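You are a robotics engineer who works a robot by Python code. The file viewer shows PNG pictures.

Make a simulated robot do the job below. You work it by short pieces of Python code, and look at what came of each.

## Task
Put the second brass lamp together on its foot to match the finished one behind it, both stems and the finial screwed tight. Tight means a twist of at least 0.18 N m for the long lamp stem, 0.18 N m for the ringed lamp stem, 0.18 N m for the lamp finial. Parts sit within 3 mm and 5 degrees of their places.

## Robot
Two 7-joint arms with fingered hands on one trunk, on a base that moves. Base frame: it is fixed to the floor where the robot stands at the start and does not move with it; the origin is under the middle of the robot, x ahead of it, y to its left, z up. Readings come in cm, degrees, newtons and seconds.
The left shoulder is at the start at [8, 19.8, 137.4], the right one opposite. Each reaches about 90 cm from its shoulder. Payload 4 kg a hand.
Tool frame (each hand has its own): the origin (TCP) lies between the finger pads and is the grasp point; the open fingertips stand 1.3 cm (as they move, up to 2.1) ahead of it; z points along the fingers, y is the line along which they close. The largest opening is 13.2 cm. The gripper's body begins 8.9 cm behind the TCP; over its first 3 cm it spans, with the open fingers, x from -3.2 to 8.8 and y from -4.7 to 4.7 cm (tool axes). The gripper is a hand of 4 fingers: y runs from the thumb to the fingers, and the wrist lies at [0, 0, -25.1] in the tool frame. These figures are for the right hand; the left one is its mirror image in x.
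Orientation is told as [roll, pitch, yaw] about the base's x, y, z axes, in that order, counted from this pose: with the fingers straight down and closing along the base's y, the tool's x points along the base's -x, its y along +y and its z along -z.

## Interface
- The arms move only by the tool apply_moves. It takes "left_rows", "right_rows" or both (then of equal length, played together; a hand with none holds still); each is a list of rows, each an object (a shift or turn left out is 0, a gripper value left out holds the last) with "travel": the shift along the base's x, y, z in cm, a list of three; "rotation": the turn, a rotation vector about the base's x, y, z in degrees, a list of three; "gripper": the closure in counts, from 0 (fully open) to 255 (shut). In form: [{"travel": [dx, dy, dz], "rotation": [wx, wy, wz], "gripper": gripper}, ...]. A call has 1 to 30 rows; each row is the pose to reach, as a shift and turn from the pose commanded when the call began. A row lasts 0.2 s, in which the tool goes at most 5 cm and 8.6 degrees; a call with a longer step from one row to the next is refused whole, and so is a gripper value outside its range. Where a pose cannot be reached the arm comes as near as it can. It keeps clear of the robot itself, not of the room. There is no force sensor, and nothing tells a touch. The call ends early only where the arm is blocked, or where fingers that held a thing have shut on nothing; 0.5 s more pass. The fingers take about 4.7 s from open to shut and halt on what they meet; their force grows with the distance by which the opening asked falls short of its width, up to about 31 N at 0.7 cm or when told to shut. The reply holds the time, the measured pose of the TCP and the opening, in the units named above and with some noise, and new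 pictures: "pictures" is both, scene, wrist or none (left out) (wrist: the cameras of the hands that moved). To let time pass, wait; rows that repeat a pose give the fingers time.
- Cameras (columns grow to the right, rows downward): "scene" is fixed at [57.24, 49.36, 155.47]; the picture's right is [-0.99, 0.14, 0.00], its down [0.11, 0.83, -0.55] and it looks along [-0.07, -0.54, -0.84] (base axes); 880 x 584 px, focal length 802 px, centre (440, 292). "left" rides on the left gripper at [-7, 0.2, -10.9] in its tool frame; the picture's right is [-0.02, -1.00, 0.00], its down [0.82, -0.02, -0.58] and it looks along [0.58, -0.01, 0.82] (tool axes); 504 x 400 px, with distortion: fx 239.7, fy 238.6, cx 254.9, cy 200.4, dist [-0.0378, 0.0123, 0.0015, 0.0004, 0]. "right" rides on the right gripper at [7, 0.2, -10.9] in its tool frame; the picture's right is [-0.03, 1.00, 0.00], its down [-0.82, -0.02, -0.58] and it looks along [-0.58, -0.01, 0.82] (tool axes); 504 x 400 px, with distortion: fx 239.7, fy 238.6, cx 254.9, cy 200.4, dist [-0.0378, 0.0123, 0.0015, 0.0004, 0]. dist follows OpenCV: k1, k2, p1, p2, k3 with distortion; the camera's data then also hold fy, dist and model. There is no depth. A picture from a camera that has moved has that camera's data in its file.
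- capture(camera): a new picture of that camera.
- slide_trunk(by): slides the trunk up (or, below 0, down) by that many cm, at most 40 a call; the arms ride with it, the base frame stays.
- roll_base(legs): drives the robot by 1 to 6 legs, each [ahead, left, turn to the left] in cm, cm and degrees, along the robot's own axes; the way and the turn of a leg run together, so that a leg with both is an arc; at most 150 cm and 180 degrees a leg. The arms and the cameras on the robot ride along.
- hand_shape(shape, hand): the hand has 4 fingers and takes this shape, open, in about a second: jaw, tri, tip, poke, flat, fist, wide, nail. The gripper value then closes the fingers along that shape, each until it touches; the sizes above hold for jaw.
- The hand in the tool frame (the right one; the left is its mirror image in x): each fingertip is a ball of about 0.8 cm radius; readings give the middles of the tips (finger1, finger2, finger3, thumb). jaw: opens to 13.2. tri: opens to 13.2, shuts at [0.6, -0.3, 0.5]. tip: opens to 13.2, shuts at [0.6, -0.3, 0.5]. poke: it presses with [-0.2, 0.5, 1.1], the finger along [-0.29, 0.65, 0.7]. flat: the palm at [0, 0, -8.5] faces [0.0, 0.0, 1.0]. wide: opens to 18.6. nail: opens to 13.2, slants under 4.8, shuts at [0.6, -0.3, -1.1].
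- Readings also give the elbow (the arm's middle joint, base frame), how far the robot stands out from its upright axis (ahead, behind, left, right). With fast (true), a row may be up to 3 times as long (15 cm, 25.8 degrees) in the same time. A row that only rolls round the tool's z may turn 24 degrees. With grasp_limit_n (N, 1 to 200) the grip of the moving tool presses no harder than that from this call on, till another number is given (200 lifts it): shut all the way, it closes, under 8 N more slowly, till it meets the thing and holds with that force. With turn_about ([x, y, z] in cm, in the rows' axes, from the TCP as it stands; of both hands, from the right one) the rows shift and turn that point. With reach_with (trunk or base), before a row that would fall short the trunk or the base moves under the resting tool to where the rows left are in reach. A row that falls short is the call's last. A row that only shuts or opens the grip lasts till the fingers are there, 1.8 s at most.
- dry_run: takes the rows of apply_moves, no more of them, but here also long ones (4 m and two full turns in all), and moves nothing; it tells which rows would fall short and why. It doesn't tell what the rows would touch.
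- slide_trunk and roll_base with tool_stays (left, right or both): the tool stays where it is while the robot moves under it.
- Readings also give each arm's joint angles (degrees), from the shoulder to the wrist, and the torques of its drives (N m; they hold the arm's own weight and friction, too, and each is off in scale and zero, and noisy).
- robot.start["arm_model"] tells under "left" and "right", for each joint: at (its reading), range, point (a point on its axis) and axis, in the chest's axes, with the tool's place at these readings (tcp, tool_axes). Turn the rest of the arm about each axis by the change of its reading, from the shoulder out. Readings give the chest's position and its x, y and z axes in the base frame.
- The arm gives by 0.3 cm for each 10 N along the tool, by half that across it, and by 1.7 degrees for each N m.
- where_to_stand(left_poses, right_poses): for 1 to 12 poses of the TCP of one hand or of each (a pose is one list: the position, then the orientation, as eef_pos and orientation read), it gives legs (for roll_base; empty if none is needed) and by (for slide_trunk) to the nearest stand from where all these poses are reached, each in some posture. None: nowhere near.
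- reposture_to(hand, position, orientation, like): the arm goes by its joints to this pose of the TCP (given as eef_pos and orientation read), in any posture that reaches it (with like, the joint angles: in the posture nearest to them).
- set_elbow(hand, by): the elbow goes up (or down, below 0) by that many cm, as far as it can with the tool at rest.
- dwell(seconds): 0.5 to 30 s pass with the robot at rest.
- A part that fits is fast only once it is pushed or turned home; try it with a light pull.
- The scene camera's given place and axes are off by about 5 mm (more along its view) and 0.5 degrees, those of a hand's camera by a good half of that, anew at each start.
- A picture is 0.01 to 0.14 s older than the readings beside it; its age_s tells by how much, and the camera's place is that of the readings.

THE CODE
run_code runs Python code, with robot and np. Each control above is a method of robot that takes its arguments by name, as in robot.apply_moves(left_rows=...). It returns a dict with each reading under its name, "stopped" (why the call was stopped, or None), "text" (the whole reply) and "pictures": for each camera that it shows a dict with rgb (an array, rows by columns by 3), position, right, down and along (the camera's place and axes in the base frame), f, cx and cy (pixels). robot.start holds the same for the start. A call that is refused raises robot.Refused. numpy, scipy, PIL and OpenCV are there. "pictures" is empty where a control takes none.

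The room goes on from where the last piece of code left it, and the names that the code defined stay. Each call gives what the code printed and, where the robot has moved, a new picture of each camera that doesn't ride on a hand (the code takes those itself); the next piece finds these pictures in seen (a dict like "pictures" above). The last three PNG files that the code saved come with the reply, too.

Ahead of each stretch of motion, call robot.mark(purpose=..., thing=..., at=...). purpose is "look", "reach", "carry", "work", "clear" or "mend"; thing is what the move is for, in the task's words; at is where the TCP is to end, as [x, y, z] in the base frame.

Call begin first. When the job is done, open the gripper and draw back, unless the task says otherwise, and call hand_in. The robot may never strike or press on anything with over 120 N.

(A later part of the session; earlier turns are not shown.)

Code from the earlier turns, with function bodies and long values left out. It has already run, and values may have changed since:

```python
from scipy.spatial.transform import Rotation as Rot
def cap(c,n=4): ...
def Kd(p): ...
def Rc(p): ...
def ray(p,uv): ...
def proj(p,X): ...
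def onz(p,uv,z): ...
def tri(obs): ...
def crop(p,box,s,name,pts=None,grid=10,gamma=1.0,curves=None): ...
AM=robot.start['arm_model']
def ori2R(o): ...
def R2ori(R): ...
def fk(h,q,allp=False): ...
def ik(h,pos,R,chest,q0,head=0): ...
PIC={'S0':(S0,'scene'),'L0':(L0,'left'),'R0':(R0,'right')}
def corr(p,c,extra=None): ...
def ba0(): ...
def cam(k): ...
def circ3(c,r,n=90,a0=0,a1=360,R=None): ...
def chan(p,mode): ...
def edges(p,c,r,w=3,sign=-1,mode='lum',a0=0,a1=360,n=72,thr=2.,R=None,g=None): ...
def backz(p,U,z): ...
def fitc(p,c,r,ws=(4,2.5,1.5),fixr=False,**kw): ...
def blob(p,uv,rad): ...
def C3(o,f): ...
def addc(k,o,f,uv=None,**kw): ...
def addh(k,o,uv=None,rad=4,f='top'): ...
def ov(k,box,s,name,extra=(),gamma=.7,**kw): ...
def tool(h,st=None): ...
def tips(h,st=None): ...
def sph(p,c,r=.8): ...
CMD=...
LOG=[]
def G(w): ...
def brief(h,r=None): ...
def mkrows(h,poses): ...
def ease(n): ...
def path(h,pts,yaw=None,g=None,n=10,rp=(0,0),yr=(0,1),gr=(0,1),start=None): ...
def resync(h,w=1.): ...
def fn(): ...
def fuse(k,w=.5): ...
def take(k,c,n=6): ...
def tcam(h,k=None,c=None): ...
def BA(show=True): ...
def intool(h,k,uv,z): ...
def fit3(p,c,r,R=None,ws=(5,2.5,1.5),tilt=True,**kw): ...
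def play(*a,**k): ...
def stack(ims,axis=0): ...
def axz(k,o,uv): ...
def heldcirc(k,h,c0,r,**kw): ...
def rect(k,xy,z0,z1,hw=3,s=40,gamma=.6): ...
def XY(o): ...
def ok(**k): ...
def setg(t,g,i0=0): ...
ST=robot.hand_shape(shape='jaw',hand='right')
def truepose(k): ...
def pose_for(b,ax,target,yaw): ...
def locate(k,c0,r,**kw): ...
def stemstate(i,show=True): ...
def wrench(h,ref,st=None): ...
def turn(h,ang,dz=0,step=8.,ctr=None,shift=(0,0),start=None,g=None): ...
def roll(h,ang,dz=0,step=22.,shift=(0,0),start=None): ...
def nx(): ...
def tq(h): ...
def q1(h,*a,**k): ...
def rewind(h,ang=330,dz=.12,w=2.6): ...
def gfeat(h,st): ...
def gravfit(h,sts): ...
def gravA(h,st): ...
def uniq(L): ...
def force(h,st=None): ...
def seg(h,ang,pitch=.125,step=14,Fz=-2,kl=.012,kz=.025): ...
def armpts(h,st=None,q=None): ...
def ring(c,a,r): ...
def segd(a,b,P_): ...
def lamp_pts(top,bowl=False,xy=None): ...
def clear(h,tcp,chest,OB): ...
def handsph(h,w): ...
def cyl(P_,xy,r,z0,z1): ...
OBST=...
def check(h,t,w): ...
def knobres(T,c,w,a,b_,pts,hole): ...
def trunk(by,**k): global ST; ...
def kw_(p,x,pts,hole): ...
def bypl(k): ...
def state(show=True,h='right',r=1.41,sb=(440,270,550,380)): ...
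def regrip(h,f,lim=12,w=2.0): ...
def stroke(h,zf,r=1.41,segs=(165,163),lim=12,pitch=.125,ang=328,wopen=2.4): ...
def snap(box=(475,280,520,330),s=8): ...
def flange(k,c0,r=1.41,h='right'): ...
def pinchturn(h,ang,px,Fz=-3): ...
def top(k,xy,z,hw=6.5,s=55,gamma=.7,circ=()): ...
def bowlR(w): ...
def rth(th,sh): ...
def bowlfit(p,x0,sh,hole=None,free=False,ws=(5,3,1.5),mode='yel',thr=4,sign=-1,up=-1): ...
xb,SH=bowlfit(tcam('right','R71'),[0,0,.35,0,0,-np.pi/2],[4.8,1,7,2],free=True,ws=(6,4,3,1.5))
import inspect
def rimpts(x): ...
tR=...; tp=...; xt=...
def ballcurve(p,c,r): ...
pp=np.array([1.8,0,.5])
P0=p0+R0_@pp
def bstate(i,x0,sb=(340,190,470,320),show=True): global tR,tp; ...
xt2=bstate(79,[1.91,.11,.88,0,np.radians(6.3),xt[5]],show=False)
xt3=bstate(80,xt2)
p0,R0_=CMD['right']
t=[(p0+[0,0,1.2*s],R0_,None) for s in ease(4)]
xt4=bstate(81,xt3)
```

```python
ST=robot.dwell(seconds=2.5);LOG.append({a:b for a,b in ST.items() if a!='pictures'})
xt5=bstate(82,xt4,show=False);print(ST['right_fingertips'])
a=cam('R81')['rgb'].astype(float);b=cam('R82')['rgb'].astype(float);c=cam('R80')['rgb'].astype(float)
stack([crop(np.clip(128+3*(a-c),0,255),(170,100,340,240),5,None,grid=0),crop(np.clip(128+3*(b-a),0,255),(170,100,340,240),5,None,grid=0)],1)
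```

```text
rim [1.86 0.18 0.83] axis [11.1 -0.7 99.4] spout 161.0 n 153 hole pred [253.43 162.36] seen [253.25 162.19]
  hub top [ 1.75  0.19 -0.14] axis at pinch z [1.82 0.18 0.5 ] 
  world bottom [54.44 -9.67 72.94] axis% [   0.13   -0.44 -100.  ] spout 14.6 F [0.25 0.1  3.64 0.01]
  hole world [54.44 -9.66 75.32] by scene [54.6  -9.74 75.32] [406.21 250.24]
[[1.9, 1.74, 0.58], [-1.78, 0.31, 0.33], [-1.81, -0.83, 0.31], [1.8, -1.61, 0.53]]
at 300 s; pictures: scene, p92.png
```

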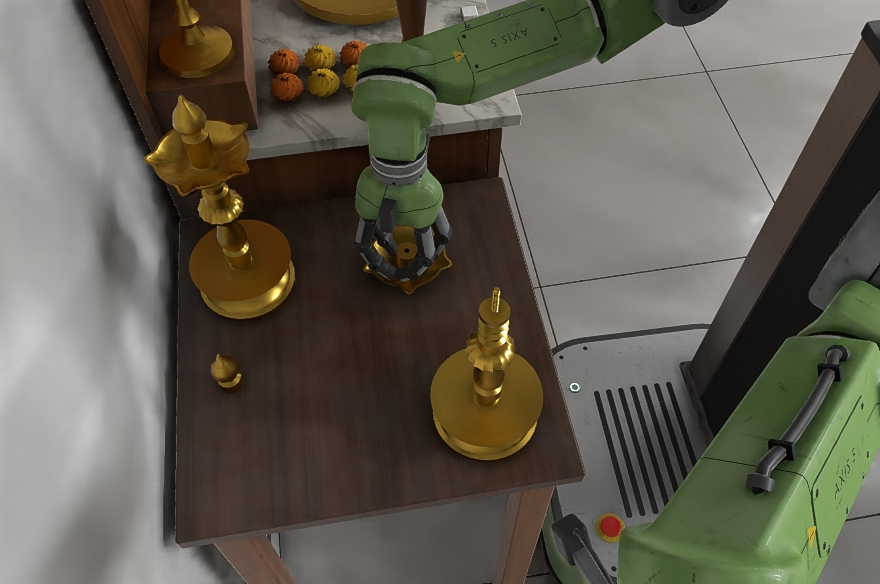

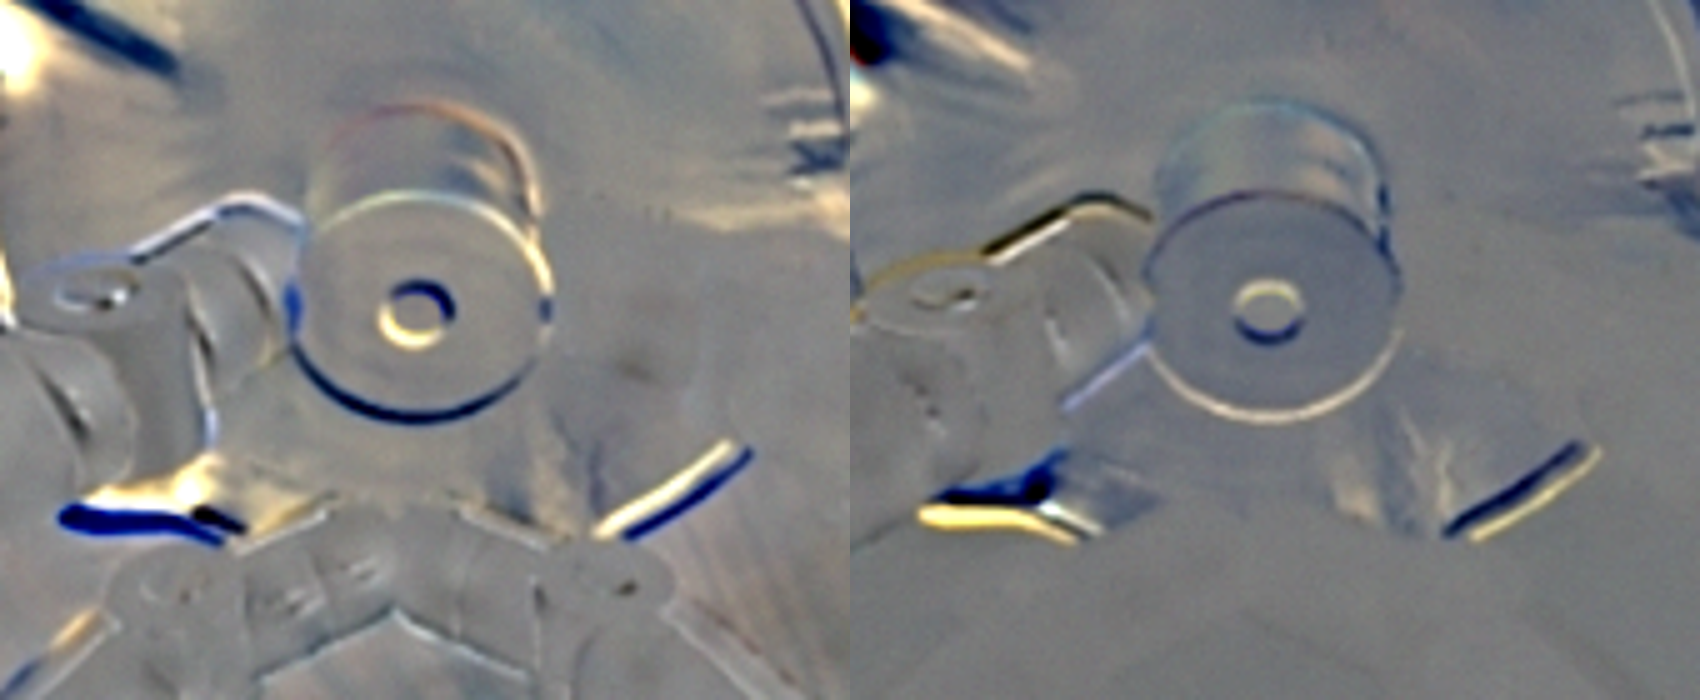

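```python
for k in('S82','S80','S77'):
    f=fitc(cam(k),[48.22,11.38,93.5],1.41,ws=(2,1.2),sign=0,thr=3);print(k,f[0],f[1],len(f[2]),f[3], fitc(cam(k),C3('foot','rim'),5.81,fixr=True,a0=10,a1=150,ws=(2,1.2))[0])
c=f[0];ex=[circ3(c,1.41),circ3(c,.28),circ3(c+[0,0,3.3],.28)]
stack([ov('S82',(470,280,520,335),16,None,grid=5,extra=ex),ov('S82',(470,280,520,335),16,None,grid=0)],1)
Rb_=bowlR(xt5[3:]);bb=xt5[:3]+1.4*Rb_[:,2]
pe,Re=pose_for(bb,Rb_[:,2],[48.2,11.36,97.6],54.3);d=Re@Rb_[:,0];print(pe,R2ori(Re),np.degrees(np.arctan2(d[1],d[0]))%72, 'cmd-true',CMD['right'][0]-tp,R2ori(CMD['right'][1]),R2ori(tR))
p0=CMD['right'][0];OBST.pop('bowl',None)
t=path('right',[p0+[0,0,10],np.r_[p0[:2]*.8+pe[:2]*.2,104],pe+[0,0,3.5],pe],yaw=54.3,n=24,rp=None);check('right',t,2)
m=[]
for p_,R_,_ in t:
    P_=p_+np.r_[rimpts(xt5),circ3(bb,3.6,R=Rb_),circ3(bb,1.5,R=Rb_)]@R_.T;m.append(round(float(np.min([cyl(P_,*c) for c in OBST['lamp']])),1))
print(m,ok(right=t));P_=np.array([a[0] for a in t]);print(np.linalg.norm(np.diff(P_,axis=0),axis=1))
```

```text
S82 [48.22 11.45 93.5 ] 1.4053675823899487 54 60 [48.24 11.38 72.69]
S80 [48.22 11.44 93.5 ] 1.4043767877489575 54 60 [48.24 11.38 72.69]
S77 [48.22 11.44 93.5 ] 1.4080741753036827 50 57 [48.24 11.38 72.69]
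[ 49.37  12.68 100.03] [ 0.43 -6.35 54.28] 1.3286176489130668 cmd-true [ 0.02 -0.18  0.42] [ 0.  -6.  67.5] [ 0.26 -6.15 67.59]
right {'lamp': (1.9, 23)}
[10.8, 10.8, 10.8, 10.7, 10.8, 11.3, 12.0, 12.2, 11.3, 10.7, 9.1, 7.7, 6.3, 4.6, 3.6, 2.4, 2.2, 2.2, 1.9, 1.6, 1.5, 1.4, 1.3, 1.3] True
[0.6  1.   1.39 1.78 2.14 2.45 2.69 2.85 2.92 2.91 2.83 2.69 2.49 2.25 1.97 1.66 1.32 1.   0.71 0.49 0.33 0.2  0.07]
at 300 s; pictures: scene, p93.png
```

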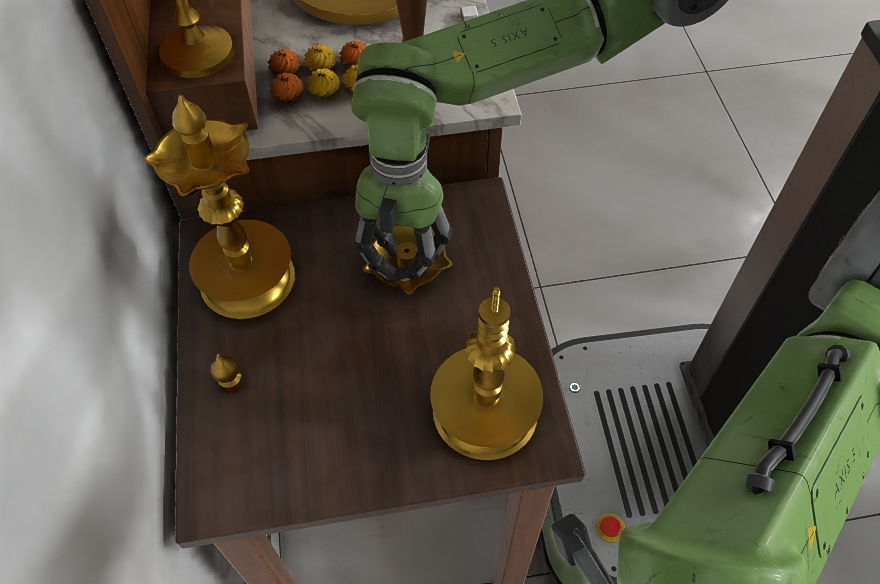

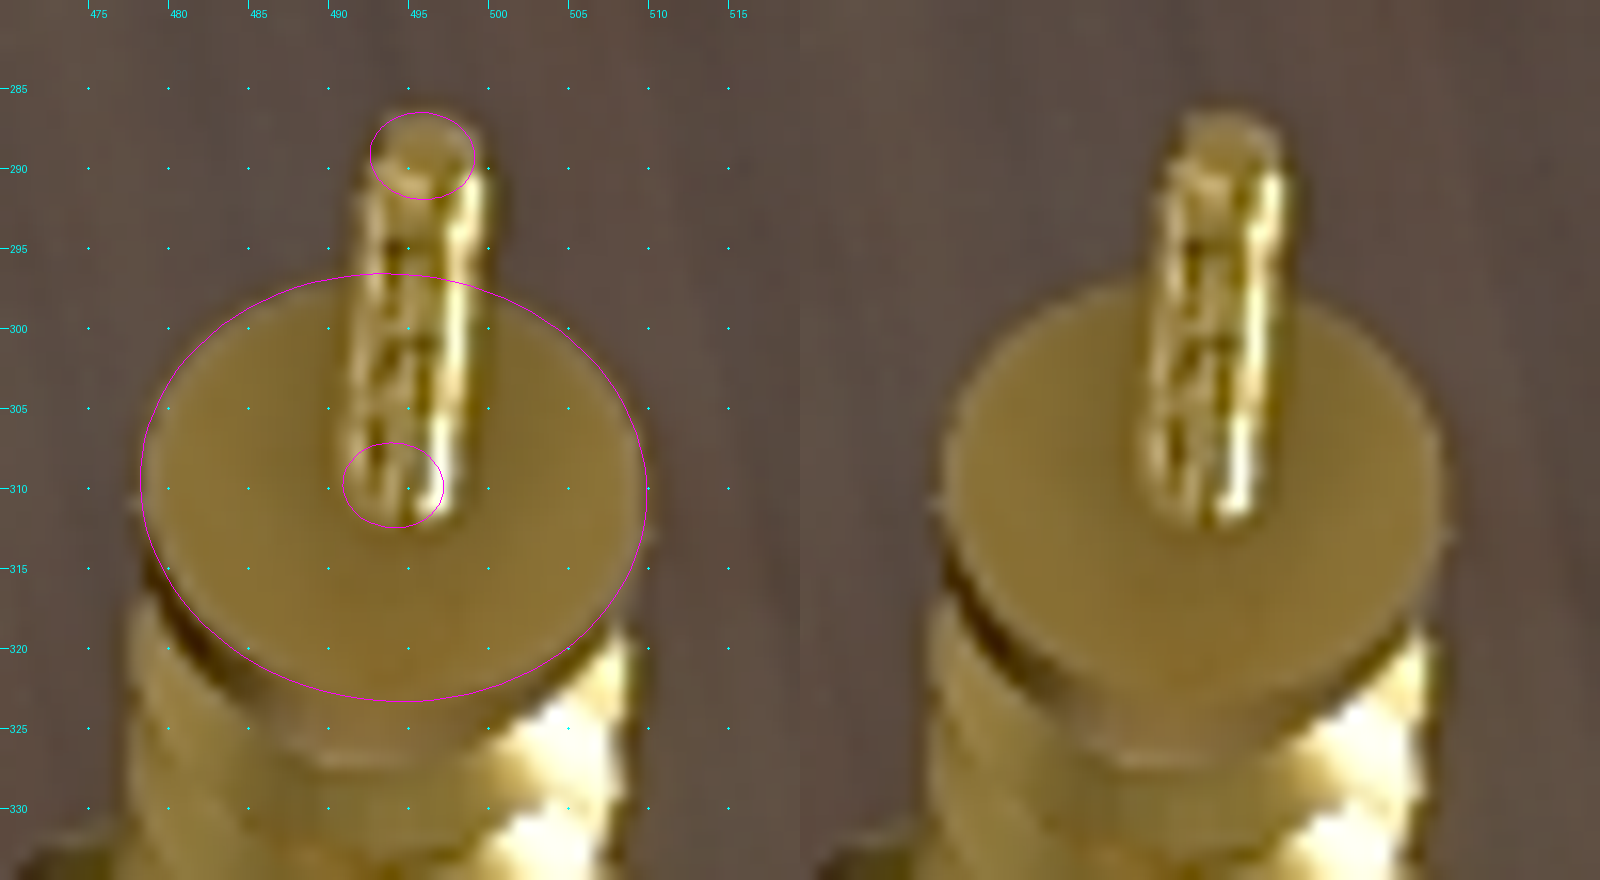

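```python
pe=pe+[-.05,-.03,.25]
t=path('right',[p0+[0,0,10],np.r_[p0[:2]*.8+pe[:2]*.2,104.5],pe+[0,0,3.5],pe],yaw=54.3,n=24,rp=None)
robot.mark(purpose='carry',thing='oil bowl',at=[float(a) for a in pe-[0,0,4]])
play(right=t);SB=(435,215,565,345)
xt6=bstate(83,xt5,SB)
```

```text
t304.6 right stop=None pos [49.29, 12.82, 100.08] cmd [ 49.32  12.65 100.28] ori [0.3, -6.1, 54.7] w 1.51 chest [12.02, 0.18, 137.33]
   tips [[1.9, 1.74, 0.58], [-1.78, 0.31, 0.33], [-1.81, -0.83, 0.31], [1.8, -1.61, 0.53]]
   q [-47.2, -10.3, 63.8, 65.0, 121.3, 147.6, 23.2] tq [0.36, 15.19, 16.14, 5.71, 0.15, -0.1, 0.02]
rim [1.84 0.16 0.9 ] axis [12.   0.5 99.3] spout 161.0 n 109 hole pred [252.74 162.26] seen [253.08 162.12]
  hub top [ 1.72  0.15 -0.07] axis at pinch z [1.79 0.15 0.5 ] 
  world bottom [48.25 11.55 97.45] axis% [ -1.68  -0.6  -99.98] spout 1.7 F [0.55 1.09 2.94 0.02]
  hole world [48.29 11.57 99.83] by scene [48.22 11.44 99.83] [497.73 268.86]
at 305 s; pictures: scene, p94.png
```

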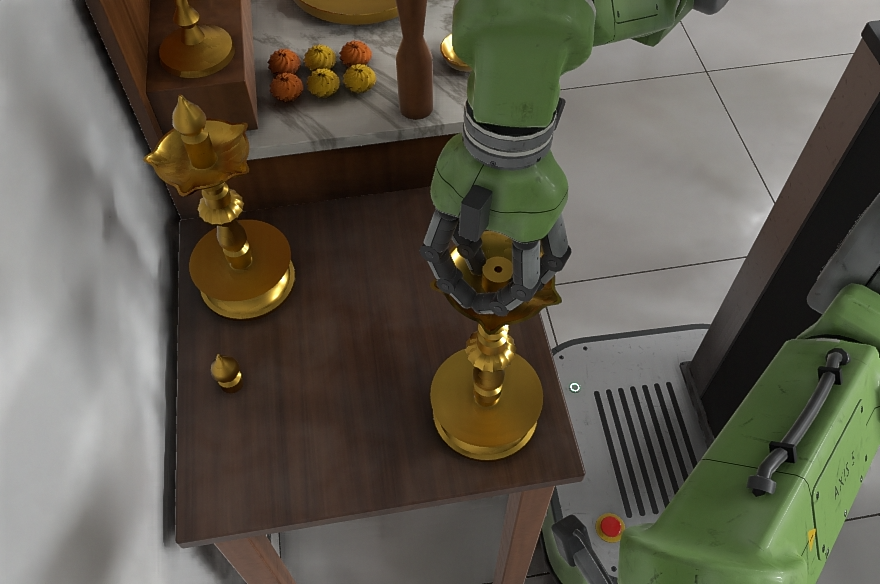

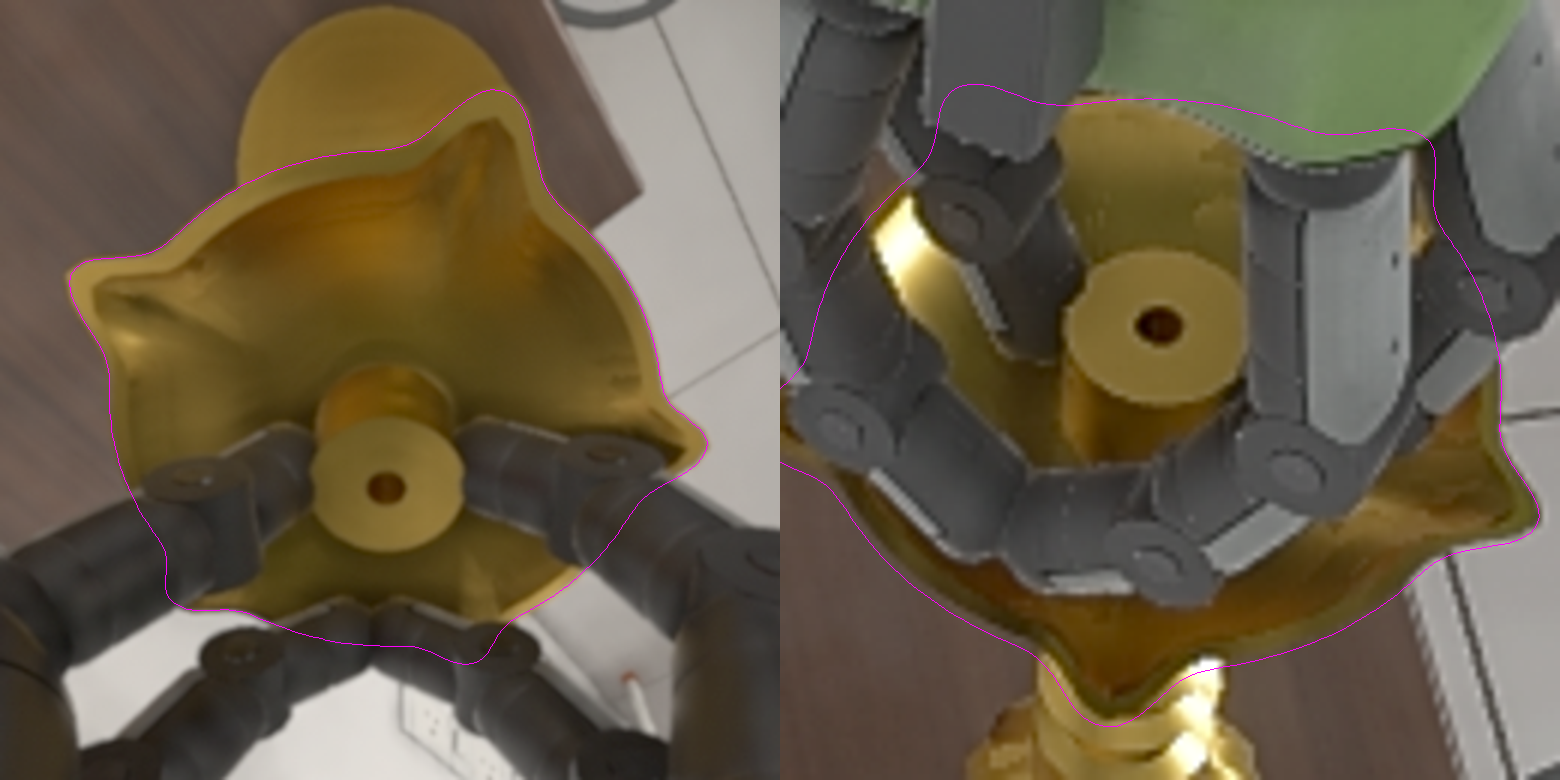

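```python
try: print(bypl('R83'),tp)
except Exception as e: print(e)
p0,R0_=CMD['right'];t=[(p0+np.array([0,-.04,0])*min(1,2*s)+[0,0,-1.2*s],R0_,None) for s in ease(6)]
q1('right',right=t)
xt7=bstate(84,xt5,SB)
```

```text
tcp by plate [49.38 12.79 99.96] 68 by reading [49.4  12.88 99.95] [ 0.29 -6.09 54.67] cmd [ 49.32  12.65 100.28] [-0.  -6.  54.3]
[49.38 12.79 99.96] [49.4  12.88 99.95]

   306.2 yaw 54.7 q7 24.9 tq [0.91, 14.91, 15.47, 5.14, 0.17, -0.08, 0.05] w 1.51 [1.74, 0.31, -0.83, -1.61]
rim [1.84 0.16 0.9 ] axis [12.7  0.8 99.2] spout 161.0 n 107 hole pred [252.7  162.34] seen [253.18 162.25]
  hub top [ 1.72  0.15 -0.07] axis at pinch z [1.79 0.15 0.5 ] 
  world bottom [48.1  11.42 96.28] axis% [ -2.23  -0.87 -99.97] spout 1.7 F [0.63 1.17 1.64 0.05]
  hole world [48.16 11.44 98.66] by scene [48.18 11.41 98.66] [497.45 276.53]
at 306 s; pictures: scene, p95.png
```

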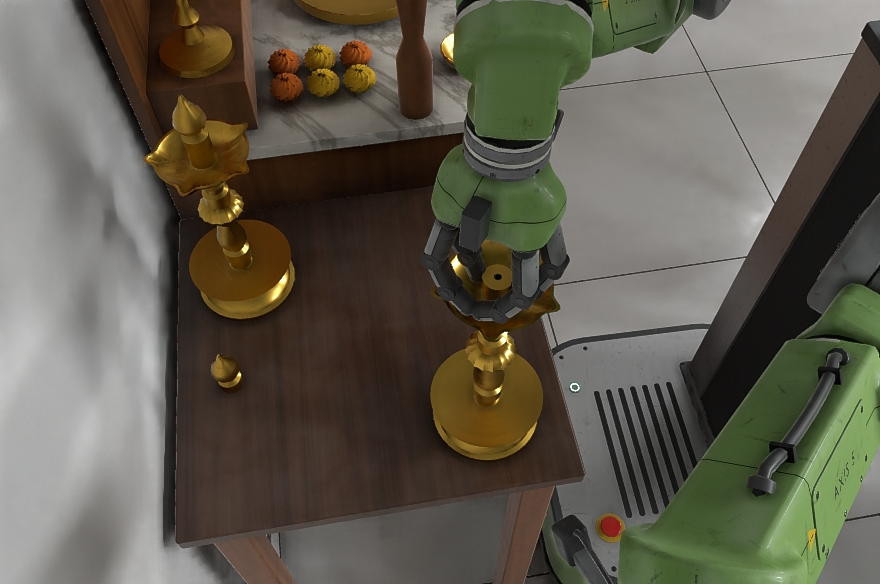

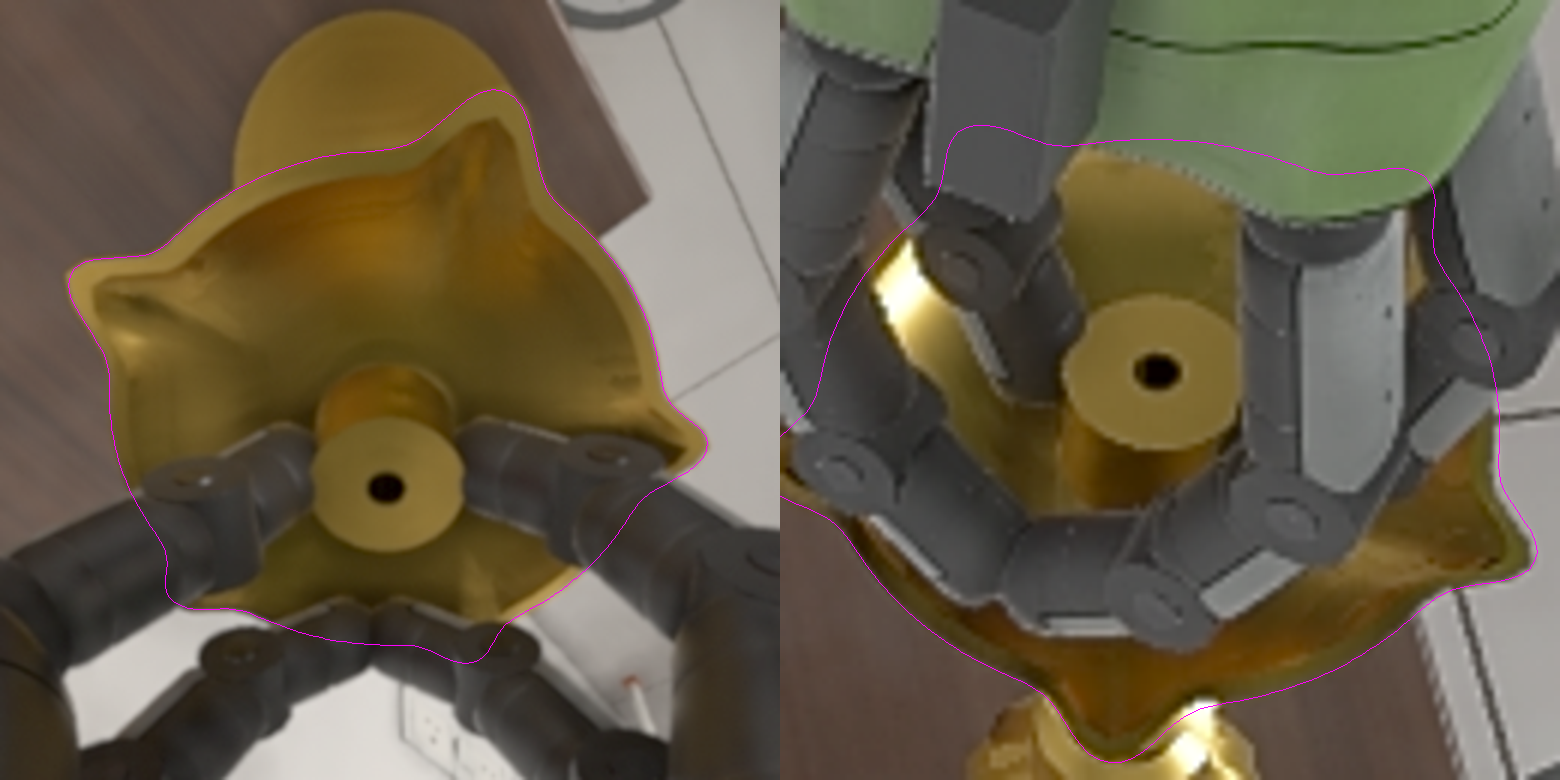

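```python
p0,R0_=CMD['right'];t=[(p0+np.array([.03,0,-2.85])*s,R0_,None) for s in ease(8)]
q1('right',right=t)
xt8=bstate(85,xt5,(435,230,565,360))
```

```text
308.1 yaw 54.5 q7 29.3 tq [0.8, 16.08, 15.49, 5.29, 0.18, -0.07, -0.03] w 1.51 [1.74, 0.31, -0.83, -1.61]
rim [1.84 0.15 0.91] axis [11.6  0.7 99.3] spout 160.9 n 96 hole pred [252.65 162.07] seen [248.18 161.65]
  hub top [ 1.73  0.15 -0.06] axis at pinch z [1.79 0.15 0.5 ] 
  world bottom [48.26 11.43 93.44] axis% [ -1.41  -0.14 -99.99] spout 1.8 F [ 0.41  0.93  2.87 -0.02]
  hole world [48.29 11.44 95.82] by scene [48.38 11.45 95.82] [493.61 295.82]
at 308 s; pictures: scene, p96.png
```

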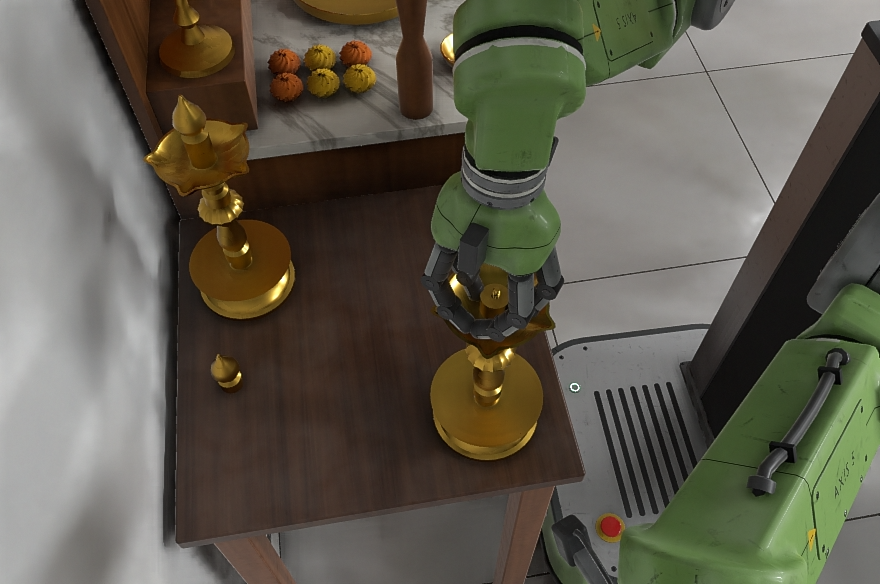

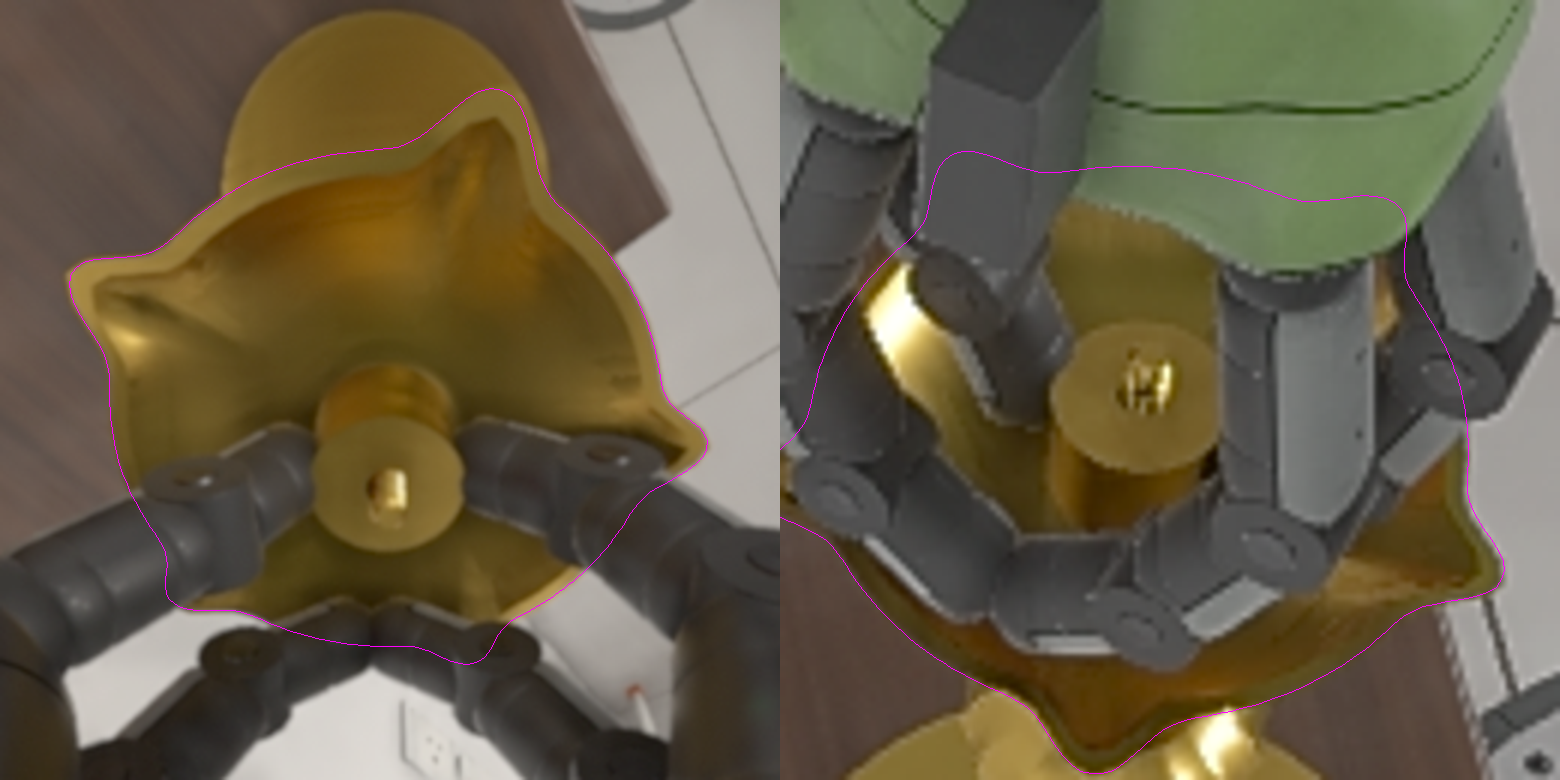

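```python
p0,R0_=CMD['right'];t=[(p0+np.array([0,0,-.22])*s,R0_,None) for s in ease(2)]
q1('right',right=t)
xt9=bstate(86,xt5,(435,230,565,360),show=False)
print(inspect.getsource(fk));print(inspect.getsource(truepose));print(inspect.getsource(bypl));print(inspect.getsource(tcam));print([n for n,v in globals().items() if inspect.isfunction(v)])
```

```text
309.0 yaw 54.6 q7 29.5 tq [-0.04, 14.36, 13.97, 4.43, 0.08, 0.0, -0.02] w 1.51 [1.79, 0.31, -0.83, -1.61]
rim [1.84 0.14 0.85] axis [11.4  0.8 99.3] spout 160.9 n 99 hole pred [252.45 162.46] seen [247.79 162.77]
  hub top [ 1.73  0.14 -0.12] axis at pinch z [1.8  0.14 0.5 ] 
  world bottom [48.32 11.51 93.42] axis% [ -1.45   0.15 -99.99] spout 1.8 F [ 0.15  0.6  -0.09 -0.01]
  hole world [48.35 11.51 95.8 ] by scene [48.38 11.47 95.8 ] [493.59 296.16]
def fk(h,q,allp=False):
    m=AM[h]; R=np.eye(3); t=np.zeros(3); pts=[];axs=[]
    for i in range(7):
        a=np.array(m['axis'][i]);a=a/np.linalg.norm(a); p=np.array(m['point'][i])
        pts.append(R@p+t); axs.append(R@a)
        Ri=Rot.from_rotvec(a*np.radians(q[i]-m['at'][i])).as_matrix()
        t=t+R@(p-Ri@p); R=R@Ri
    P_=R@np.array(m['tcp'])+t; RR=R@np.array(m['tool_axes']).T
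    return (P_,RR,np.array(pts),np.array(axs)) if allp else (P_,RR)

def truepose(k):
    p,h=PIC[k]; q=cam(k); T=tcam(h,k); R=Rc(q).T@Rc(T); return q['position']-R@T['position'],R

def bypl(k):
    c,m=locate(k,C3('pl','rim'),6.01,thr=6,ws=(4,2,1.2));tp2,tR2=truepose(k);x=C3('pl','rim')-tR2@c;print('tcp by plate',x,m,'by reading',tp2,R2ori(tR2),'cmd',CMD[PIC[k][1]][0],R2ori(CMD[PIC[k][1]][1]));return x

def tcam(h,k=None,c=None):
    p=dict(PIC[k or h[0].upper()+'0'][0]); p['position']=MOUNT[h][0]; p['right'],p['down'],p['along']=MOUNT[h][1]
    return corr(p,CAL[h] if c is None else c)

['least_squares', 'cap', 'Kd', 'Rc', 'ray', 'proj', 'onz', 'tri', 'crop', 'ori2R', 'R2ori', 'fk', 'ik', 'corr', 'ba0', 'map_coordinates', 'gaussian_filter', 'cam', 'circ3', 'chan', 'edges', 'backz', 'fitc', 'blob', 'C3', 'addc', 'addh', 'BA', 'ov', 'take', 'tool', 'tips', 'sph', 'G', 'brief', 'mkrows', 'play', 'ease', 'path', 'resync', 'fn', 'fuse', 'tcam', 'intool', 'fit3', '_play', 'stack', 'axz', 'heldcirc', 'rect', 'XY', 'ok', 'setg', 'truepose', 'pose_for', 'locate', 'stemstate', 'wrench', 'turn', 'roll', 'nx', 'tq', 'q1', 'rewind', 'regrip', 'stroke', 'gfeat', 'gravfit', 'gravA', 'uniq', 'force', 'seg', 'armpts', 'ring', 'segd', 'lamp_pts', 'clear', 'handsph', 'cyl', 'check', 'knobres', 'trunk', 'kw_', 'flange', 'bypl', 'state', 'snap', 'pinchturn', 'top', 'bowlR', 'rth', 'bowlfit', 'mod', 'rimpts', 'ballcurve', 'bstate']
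at 309 s; pictures: scene
```

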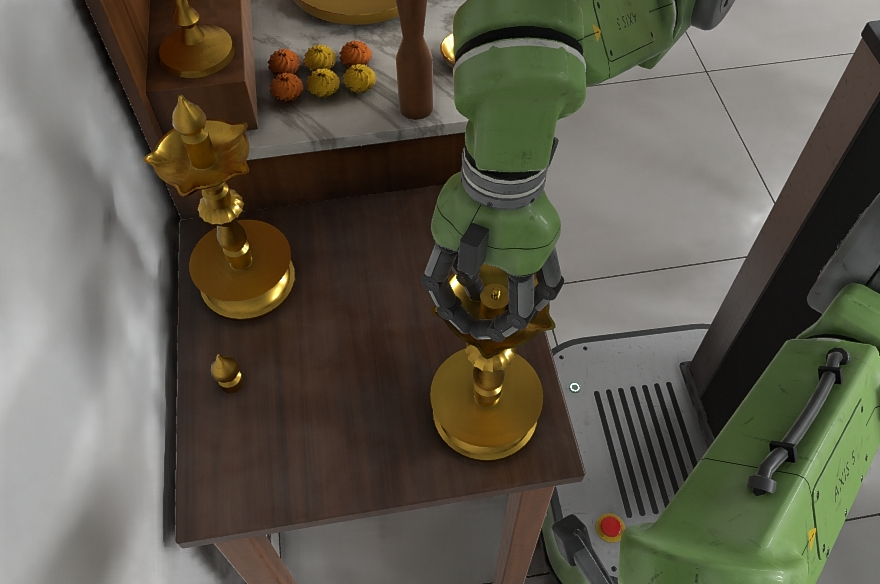

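```python
FP=np.array([76.37,3.72,75.5]);LP=lamp_pts(96.9,True);MP=lamp_pts(102.6,True,xy=[74.44,-10.16]);PP=np.array([[51,-27.5,z] for z in range(83,126)])
for h in('left','right'):
  for cz in(131,128,125,122,119,116,113):
    ch=np.array([12,0,cz]);q0=np.array([0,40,20,20,160,110,0.])*([1]*7 if h=='right' else [1,1,1,1,.1,-1,1])
    o=[]
    for yw in(0,180):
        q,e=min([ik(h,FP,ori2R([0,0,yw]),ch,q0+[0,0,0,0,0,0,a]) for a in(-100,0,100)],key=lambda t:t[1]);o.append((q.round(),round(e,2)))
    print(h,cz,o,clear(h,FP,ch,LP),clear(h,FP,ch,MP)[:3])
print(robot.where_to_stand(right_poses=[[*FP,0,0,0]]));print(robot.where_to_stand(left_poses=[[*FP,0,0,180]]))
print(np.round(AM['right']['point'],1),np.round(AM['right']['axis'],2),AM['right']['at'])
```

```text
left 131 [(array([-16.,  62., -12.,  19.,  23., -80., 129.]), np.float64(1.17)), (array([-16.,  62., -12.,  19.,  23., -80., -51.]), np.float64(1.16))] [] []
left 128 [(array([-16.,  65., -11.,  18.,  25., -85., 130.]), np.float64(0.1)), (array([-16.,  64., -11.,  19.,  25., -85., -50.]), np.float64(0.1))] [(0, 8.3)] [(0, 6.3)]
left 125 [(array([-16.,  50.,  14.,  16.,  29., -95., 134.]), np.float64(0.0)), (array([-16.,  50.,  15.,  13.,  28., -94., -46.]), np.float64(0.0))] [(0, 3.8), (15, 6.0)] [(0, 6.2), (15, 6.2)]
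left 122 [(array([ -16.,   45.,   24.,   15.,   31., -101.,  137.]), np.float64(0.0)), (array([ -16.,   45.,   18.,   25.,   34., -106.,  -41.]), np.float64(0.0))] [(0, 1.1), (15, 2.3), (30, 5.7)] [(0, 6.2), (15, 6.2), (30, 6.3)]
left 119 [(array([ -16.,   42.,   32.,   14.,   34., -106.,  140.]), np.float64(0.0)), (array([ -16.,   42.,   24.,   26.,   37., -112.,  -37.]), np.float64(0.0))] [(0, -1.9), (15, -0.6), (30, 2.1)] [(0, 6.2), (15, 6.2), (30, 6.2)]
left 116 [(array([ -16.,   41.,   38.,   12.,   36., -111.,  142.]), np.float64(0.0)), (array([ -16.,   41.,   29.,   26.,   40., -118.,  -34.]), np.float64(0.0))] [(0, -4.0), (15, -3.2), (30, -0.9), (45, 2.5)] [(0, 6.2), (15, 6.2), (30, 6.2)]
left 113 [(array([ -16.,   41.,   44.,    8.,   38., -114.,  144.]), np.float64(0.0)), (array([ -16.,   40.,   34.,   25.,   43., -123.,  -31.]), np.float64(0.0))] [(0, -4.4), (15, -4.2), (30, -3.4), (45, 0.8)] [(0, 6.2), (15, 6.2), (30, 6.2)]
right 131 [(array([-23.,  63., -12.,  19., 158.,  79.,  90.]), np.float64(2.92)), (array([-23.,  63., -12.,  19., 158.,  79., -90.]), np.float64(2.94))] [] []
right 128 [(array([-23.,  65., -12.,  19., 156.,  83.,  89.]), np.float64(1.87)), (array([-23.,  65., -12.,  19., 156.,  83., -91.]), np.float64(1.89))] [] []
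right 125 [(array([-23.,  68., -12.,  19., 154.,  88.,  87.]), np.float64(0.93)), (array([-23.,  68., -12.,  19., 154.,  88., -93.]), np.float64(0.95))] [] []
right 122 [(array([-23.,  70., -11.,  19., 152.,  93.,  85.]), np.float64(0.1)), (array([-23.,  70., -11.,  18., 152.,  92., -95.]), np.float64(0.12))] [(0, 11.7)] [(0, 5.6)]
right 119 [(array([-23.,  58.,  11.,  15., 149., 101.,  81.]), np.float64(0.0)), (array([-23.,  60.,  12.,   7., 151.,  96., -97.]), np.float64(0.0))] [(0, 9.5), (15, 11.1)] [(0, 4.8), (15, 5.4)]
right 116 [(array([-23.,  54.,  20.,  14., 146., 107.,  79.]), np.float64(0.0)), (array([ -23.,   54.,   18.,   16.,  145.,  108., -102.]), np.float64(0.0))] [(0, 8.5), (15, 9.1)] [(0, 4.2), (15, 4.6)]
right 113 [(array([-23.,  53.,  26.,  12., 144., 112.,  76.]), np.float64(0.0)), (array([ -23.,   53.,   25.,   15.,  143.,  113., -105.]), np.float64(0.0))] [(0, 8.1), (15, 8.3), (30, 9.6)] [(0, 3.8), (15, 4.1), (30, 4.9)]
{'stopped': None, 'text': 'legs: [[0.0, 0.0, 30.0]]\nby: -30.0', 'legs': [[0.0, 0.0, 30.0]], 'by': -30.0, 'pictures': {}}
{'stopped': None, 'text': 'legs: [[0.0, 0.0, -30.0]]\nby: -20.0', 'legs': [[0.0, 0.0, -30.0]], 'by': -20.0, 'pictures': {}}
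[[  7.8 -19.8  10. ]
 [  7.8 -19.8   0. ]
 [ -3.6 -23.5 -11.7]
 [ 10.  -19.1 -21.3]
 [ 19.8 -15.9 -19.8]
 [ 37.2 -10.3 -10.1]
 [ 37.2 -10.3 -17.1]] [[ 0.    0.   -1.  ]
 [ 0.31 -0.95  0.  ]
 [ 0.31 -0.95  0.  ]
 [ 0.31 -0.95  0.  ]
 [ 0.84  0.27  0.47]
 [ 0.72  0.48 -0.5 ]
 [ 0.    0.   -1.  ]] [-17.82, -45.79, 89.79, 74.04, 105.82, 163.86, 33.64]
at 309 s; pictures: scene
```

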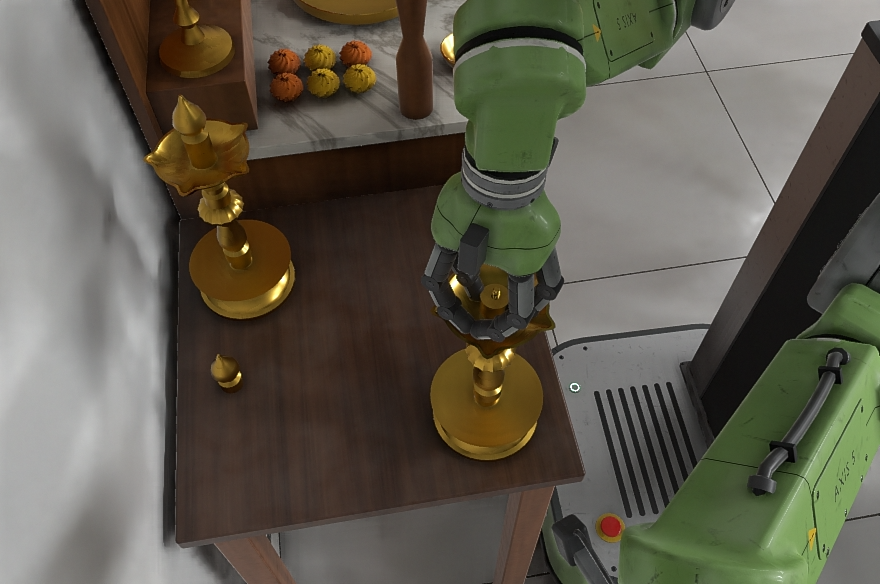

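```python
def armov(k,h,box,s):
    st=PIC[k][0]['st'];pts,axs,P_=armpts(h,st);a=axs[5];e=np.cross(a,[0,0,1]);e/=np.linalg.norm(e);R=np.c_[e,np.cross(a,e),a]
    ex=[np.r_[pts[1:],[P_]]]+[circ3(pts[5]+a*d,4.,R=R) for d in(-8,-4,0,4,8)]
    print(k,pts,a);return ov(k,box,s,None,extra=ex,grid=0)
stack([armov('S75','right',(280,0,760,260),3),armov('S77','right',(330,0,810,300),3)],0)
stack([rect('S82',(76.37,3.72),71,80,2.5,70),rect('S82',(74.44,-10.16),95,104,2.5,70)],1)
```

```text
S75 [[ 19.83 -19.79 147.23]
 [ 19.84 -19.79 137.23]
 [ 17.97 -20.41 120.55]
 [ 28.37 -16.98 107.31]
 [ 37.46 -13.96 103.25]
 [ 57.14  -7.45 102.25]
 [ 57.22  -7.49  95.25]] [ 0.23  0.84 -0.5 ]
S77 [[ 19.72 -19.75 147.26]
 [ 19.73 -19.75 137.26]
 [ 16.17 -23.76 121.34]
 [ 20.03 -19.46 105.17]
 [ 25.91 -12.85  99.69]
 [ 39.44   2.32  95.53]
 [ 42.97   0.37  89.81]] [-0.09  0.53 -0.84]
at 309 s; pictures: p97.png, p98.png
```

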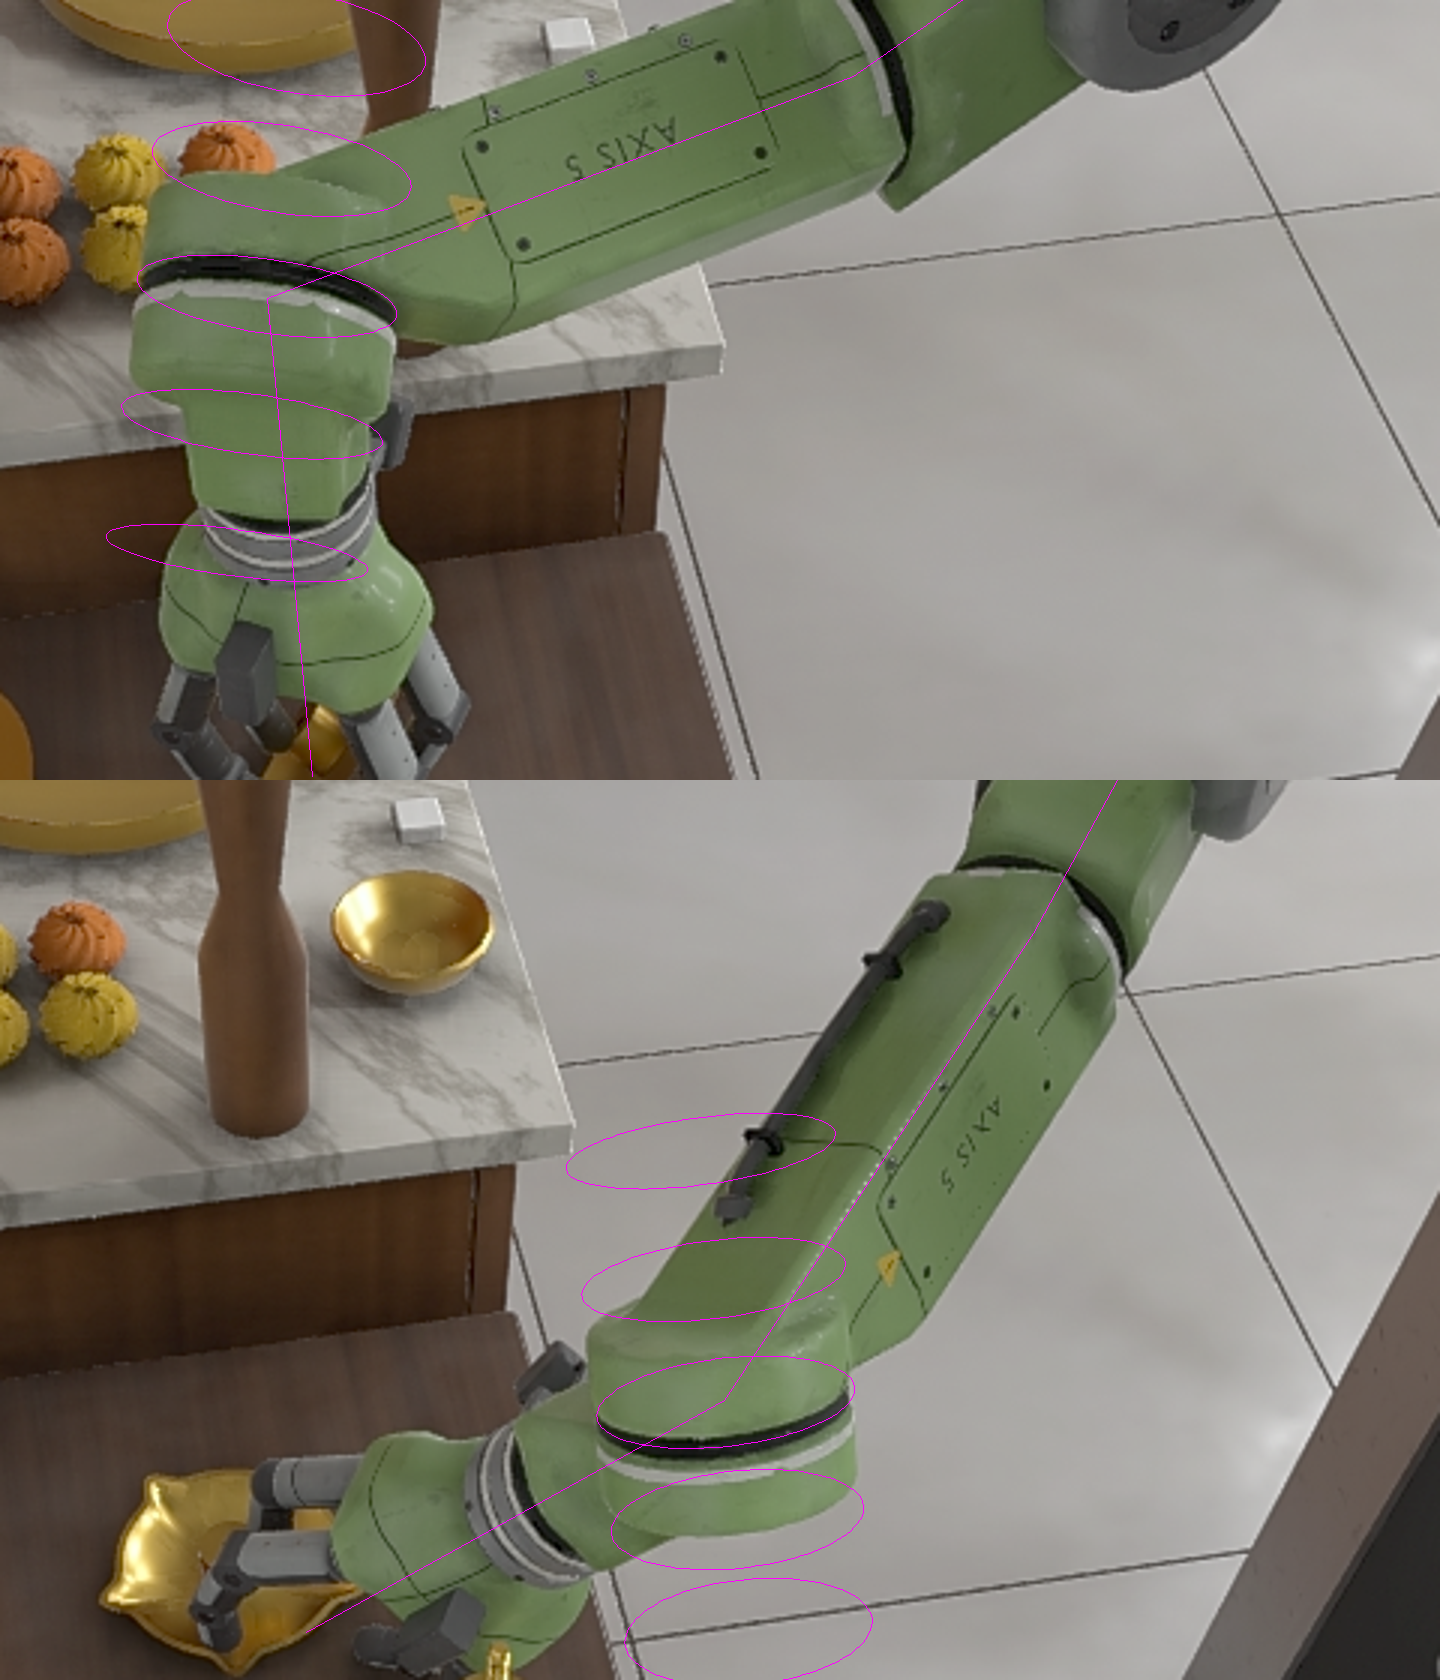

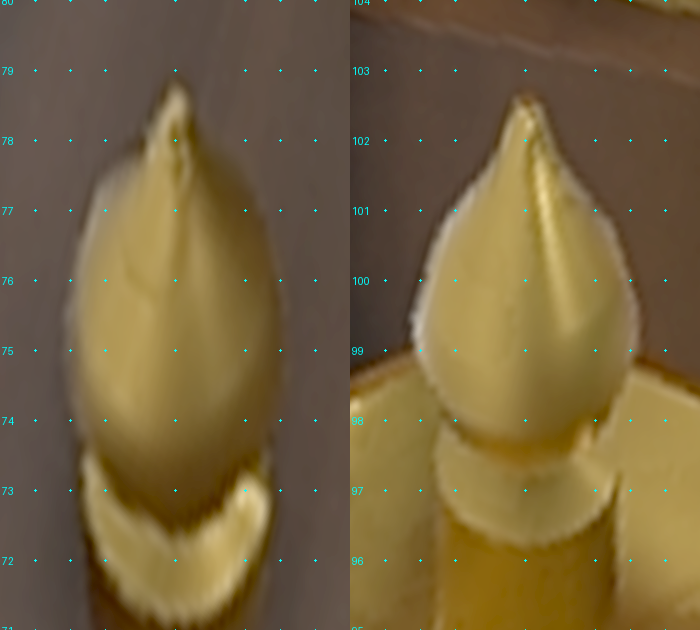

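```python
OBST['fin']=[(np.array([76.37,3.72]),r,72,z) for r,z in((1.53,76),(1,77),(.4,78.6))]
p0,R0_=CMD['right'];p1=p0+[0,0,.2]
t0=[(p1,R0_,None),(p1,R0_,G(2.9))]
pe=np.array([70,4,100.])
t1=setg(path('right',[p1+[0,0,5],p1+[0,0,6.5],[60,9,101],pe],yaw=26,n=15,start=(p1,R0_),yr=(.1,1)),G(3.8),6)
OBST['bowl']=[(np.array([48.22,11.4]),5.8,93.4,94.85),(np.array([48.22,11.4]),1.3,93.4,95.85)]
check('right',t1[2:],3.6);print(np.array([a[0] for a in t1[:6]])-p1)
if ok(right=t0+t1):
    robot.mark(purpose='clear',thing='oil bowl',at=[float(a) for a in p1]);q1('right',right=t0)
    robot.mark(purpose='reach',thing='lamp finial',at=[76.37,3.72,75.7]);play(right=t1)
    take('S87','scene');take('R87','right');pts,_,_=armpts('right');print(pts)
    pts=pts-[0,0,18]
    for OB in(LP,MP,PP):print([round(segd(pts[i],pts[i+1],OB)-r,1) for i,r in((2,5.5),(3,5),(4,4.5),(5,4))])
    stack([top('S87',(48.22,11.42),94.85,circ=(4.81,5.78)),top('S87',(74.44,-10.16),94.85,circ=(4.81,5.78))],1)
```

```text
right {'lamp': (1.3, 0), 'bowl': (1.1, 0)}
[[ 0.   -0.    0.25]
 [ 0.   -0.    0.92]
 [ 0.05 -0.02  1.85]
 [ 0.21 -0.07  2.87]
 [ 0.64 -0.23  3.81]
 [ 1.52 -0.54  4.54]]

   310.6 yaw 54.6 q7 29.4 tq [0.81, 12.1, 12.91, 4.06, -0.37, -0.17, 0.03] w 2.9 [2.28, 2.19, -2.05, -2.37]
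t314.0 right stop=None pos [70.05, 4.24, 99.72] cmd [ 70.   4. 100.] ori [0.4, 0.0, 26.3] w 3.76 chest [12.04, -0.01, 137.4]
   tips [[1.86, 2.73, 0.5], [-1.76, 2.69, 0.52], [-1.82, -2.68, 0.55], [1.73, -2.68, 0.53]]
   q [-25.2, 30.3, 34.7, 42.9, 128.1, 137.9, 36.7] tq [-0.19, 22.8, 15.16, 4.64, 0.08, -0.08, 0.01]
[[ 19.88 -19.79 147.42]
 [ 19.89 -19.79 137.42]
 [ 27.58 -16.17 122.93]
 [ 42.74  -9.05 119.11]
 [ 52.14  -4.62 118.71]
 [ 70.     3.79 125.1 ]
 [ 69.99   3.85 118.1 ]]
[np.float64(11.3), np.float64(7.3), np.float64(7.8), np.float64(14.3)]
[np.float64(21.5), np.float64(13.4), np.float64(9.5), np.float64(6.5)]
[np.float64(14.7), np.float64(15.2), np.float64(18.4), np.float64(32.6)]
at 314 s; pictures: scene, p99.png
```

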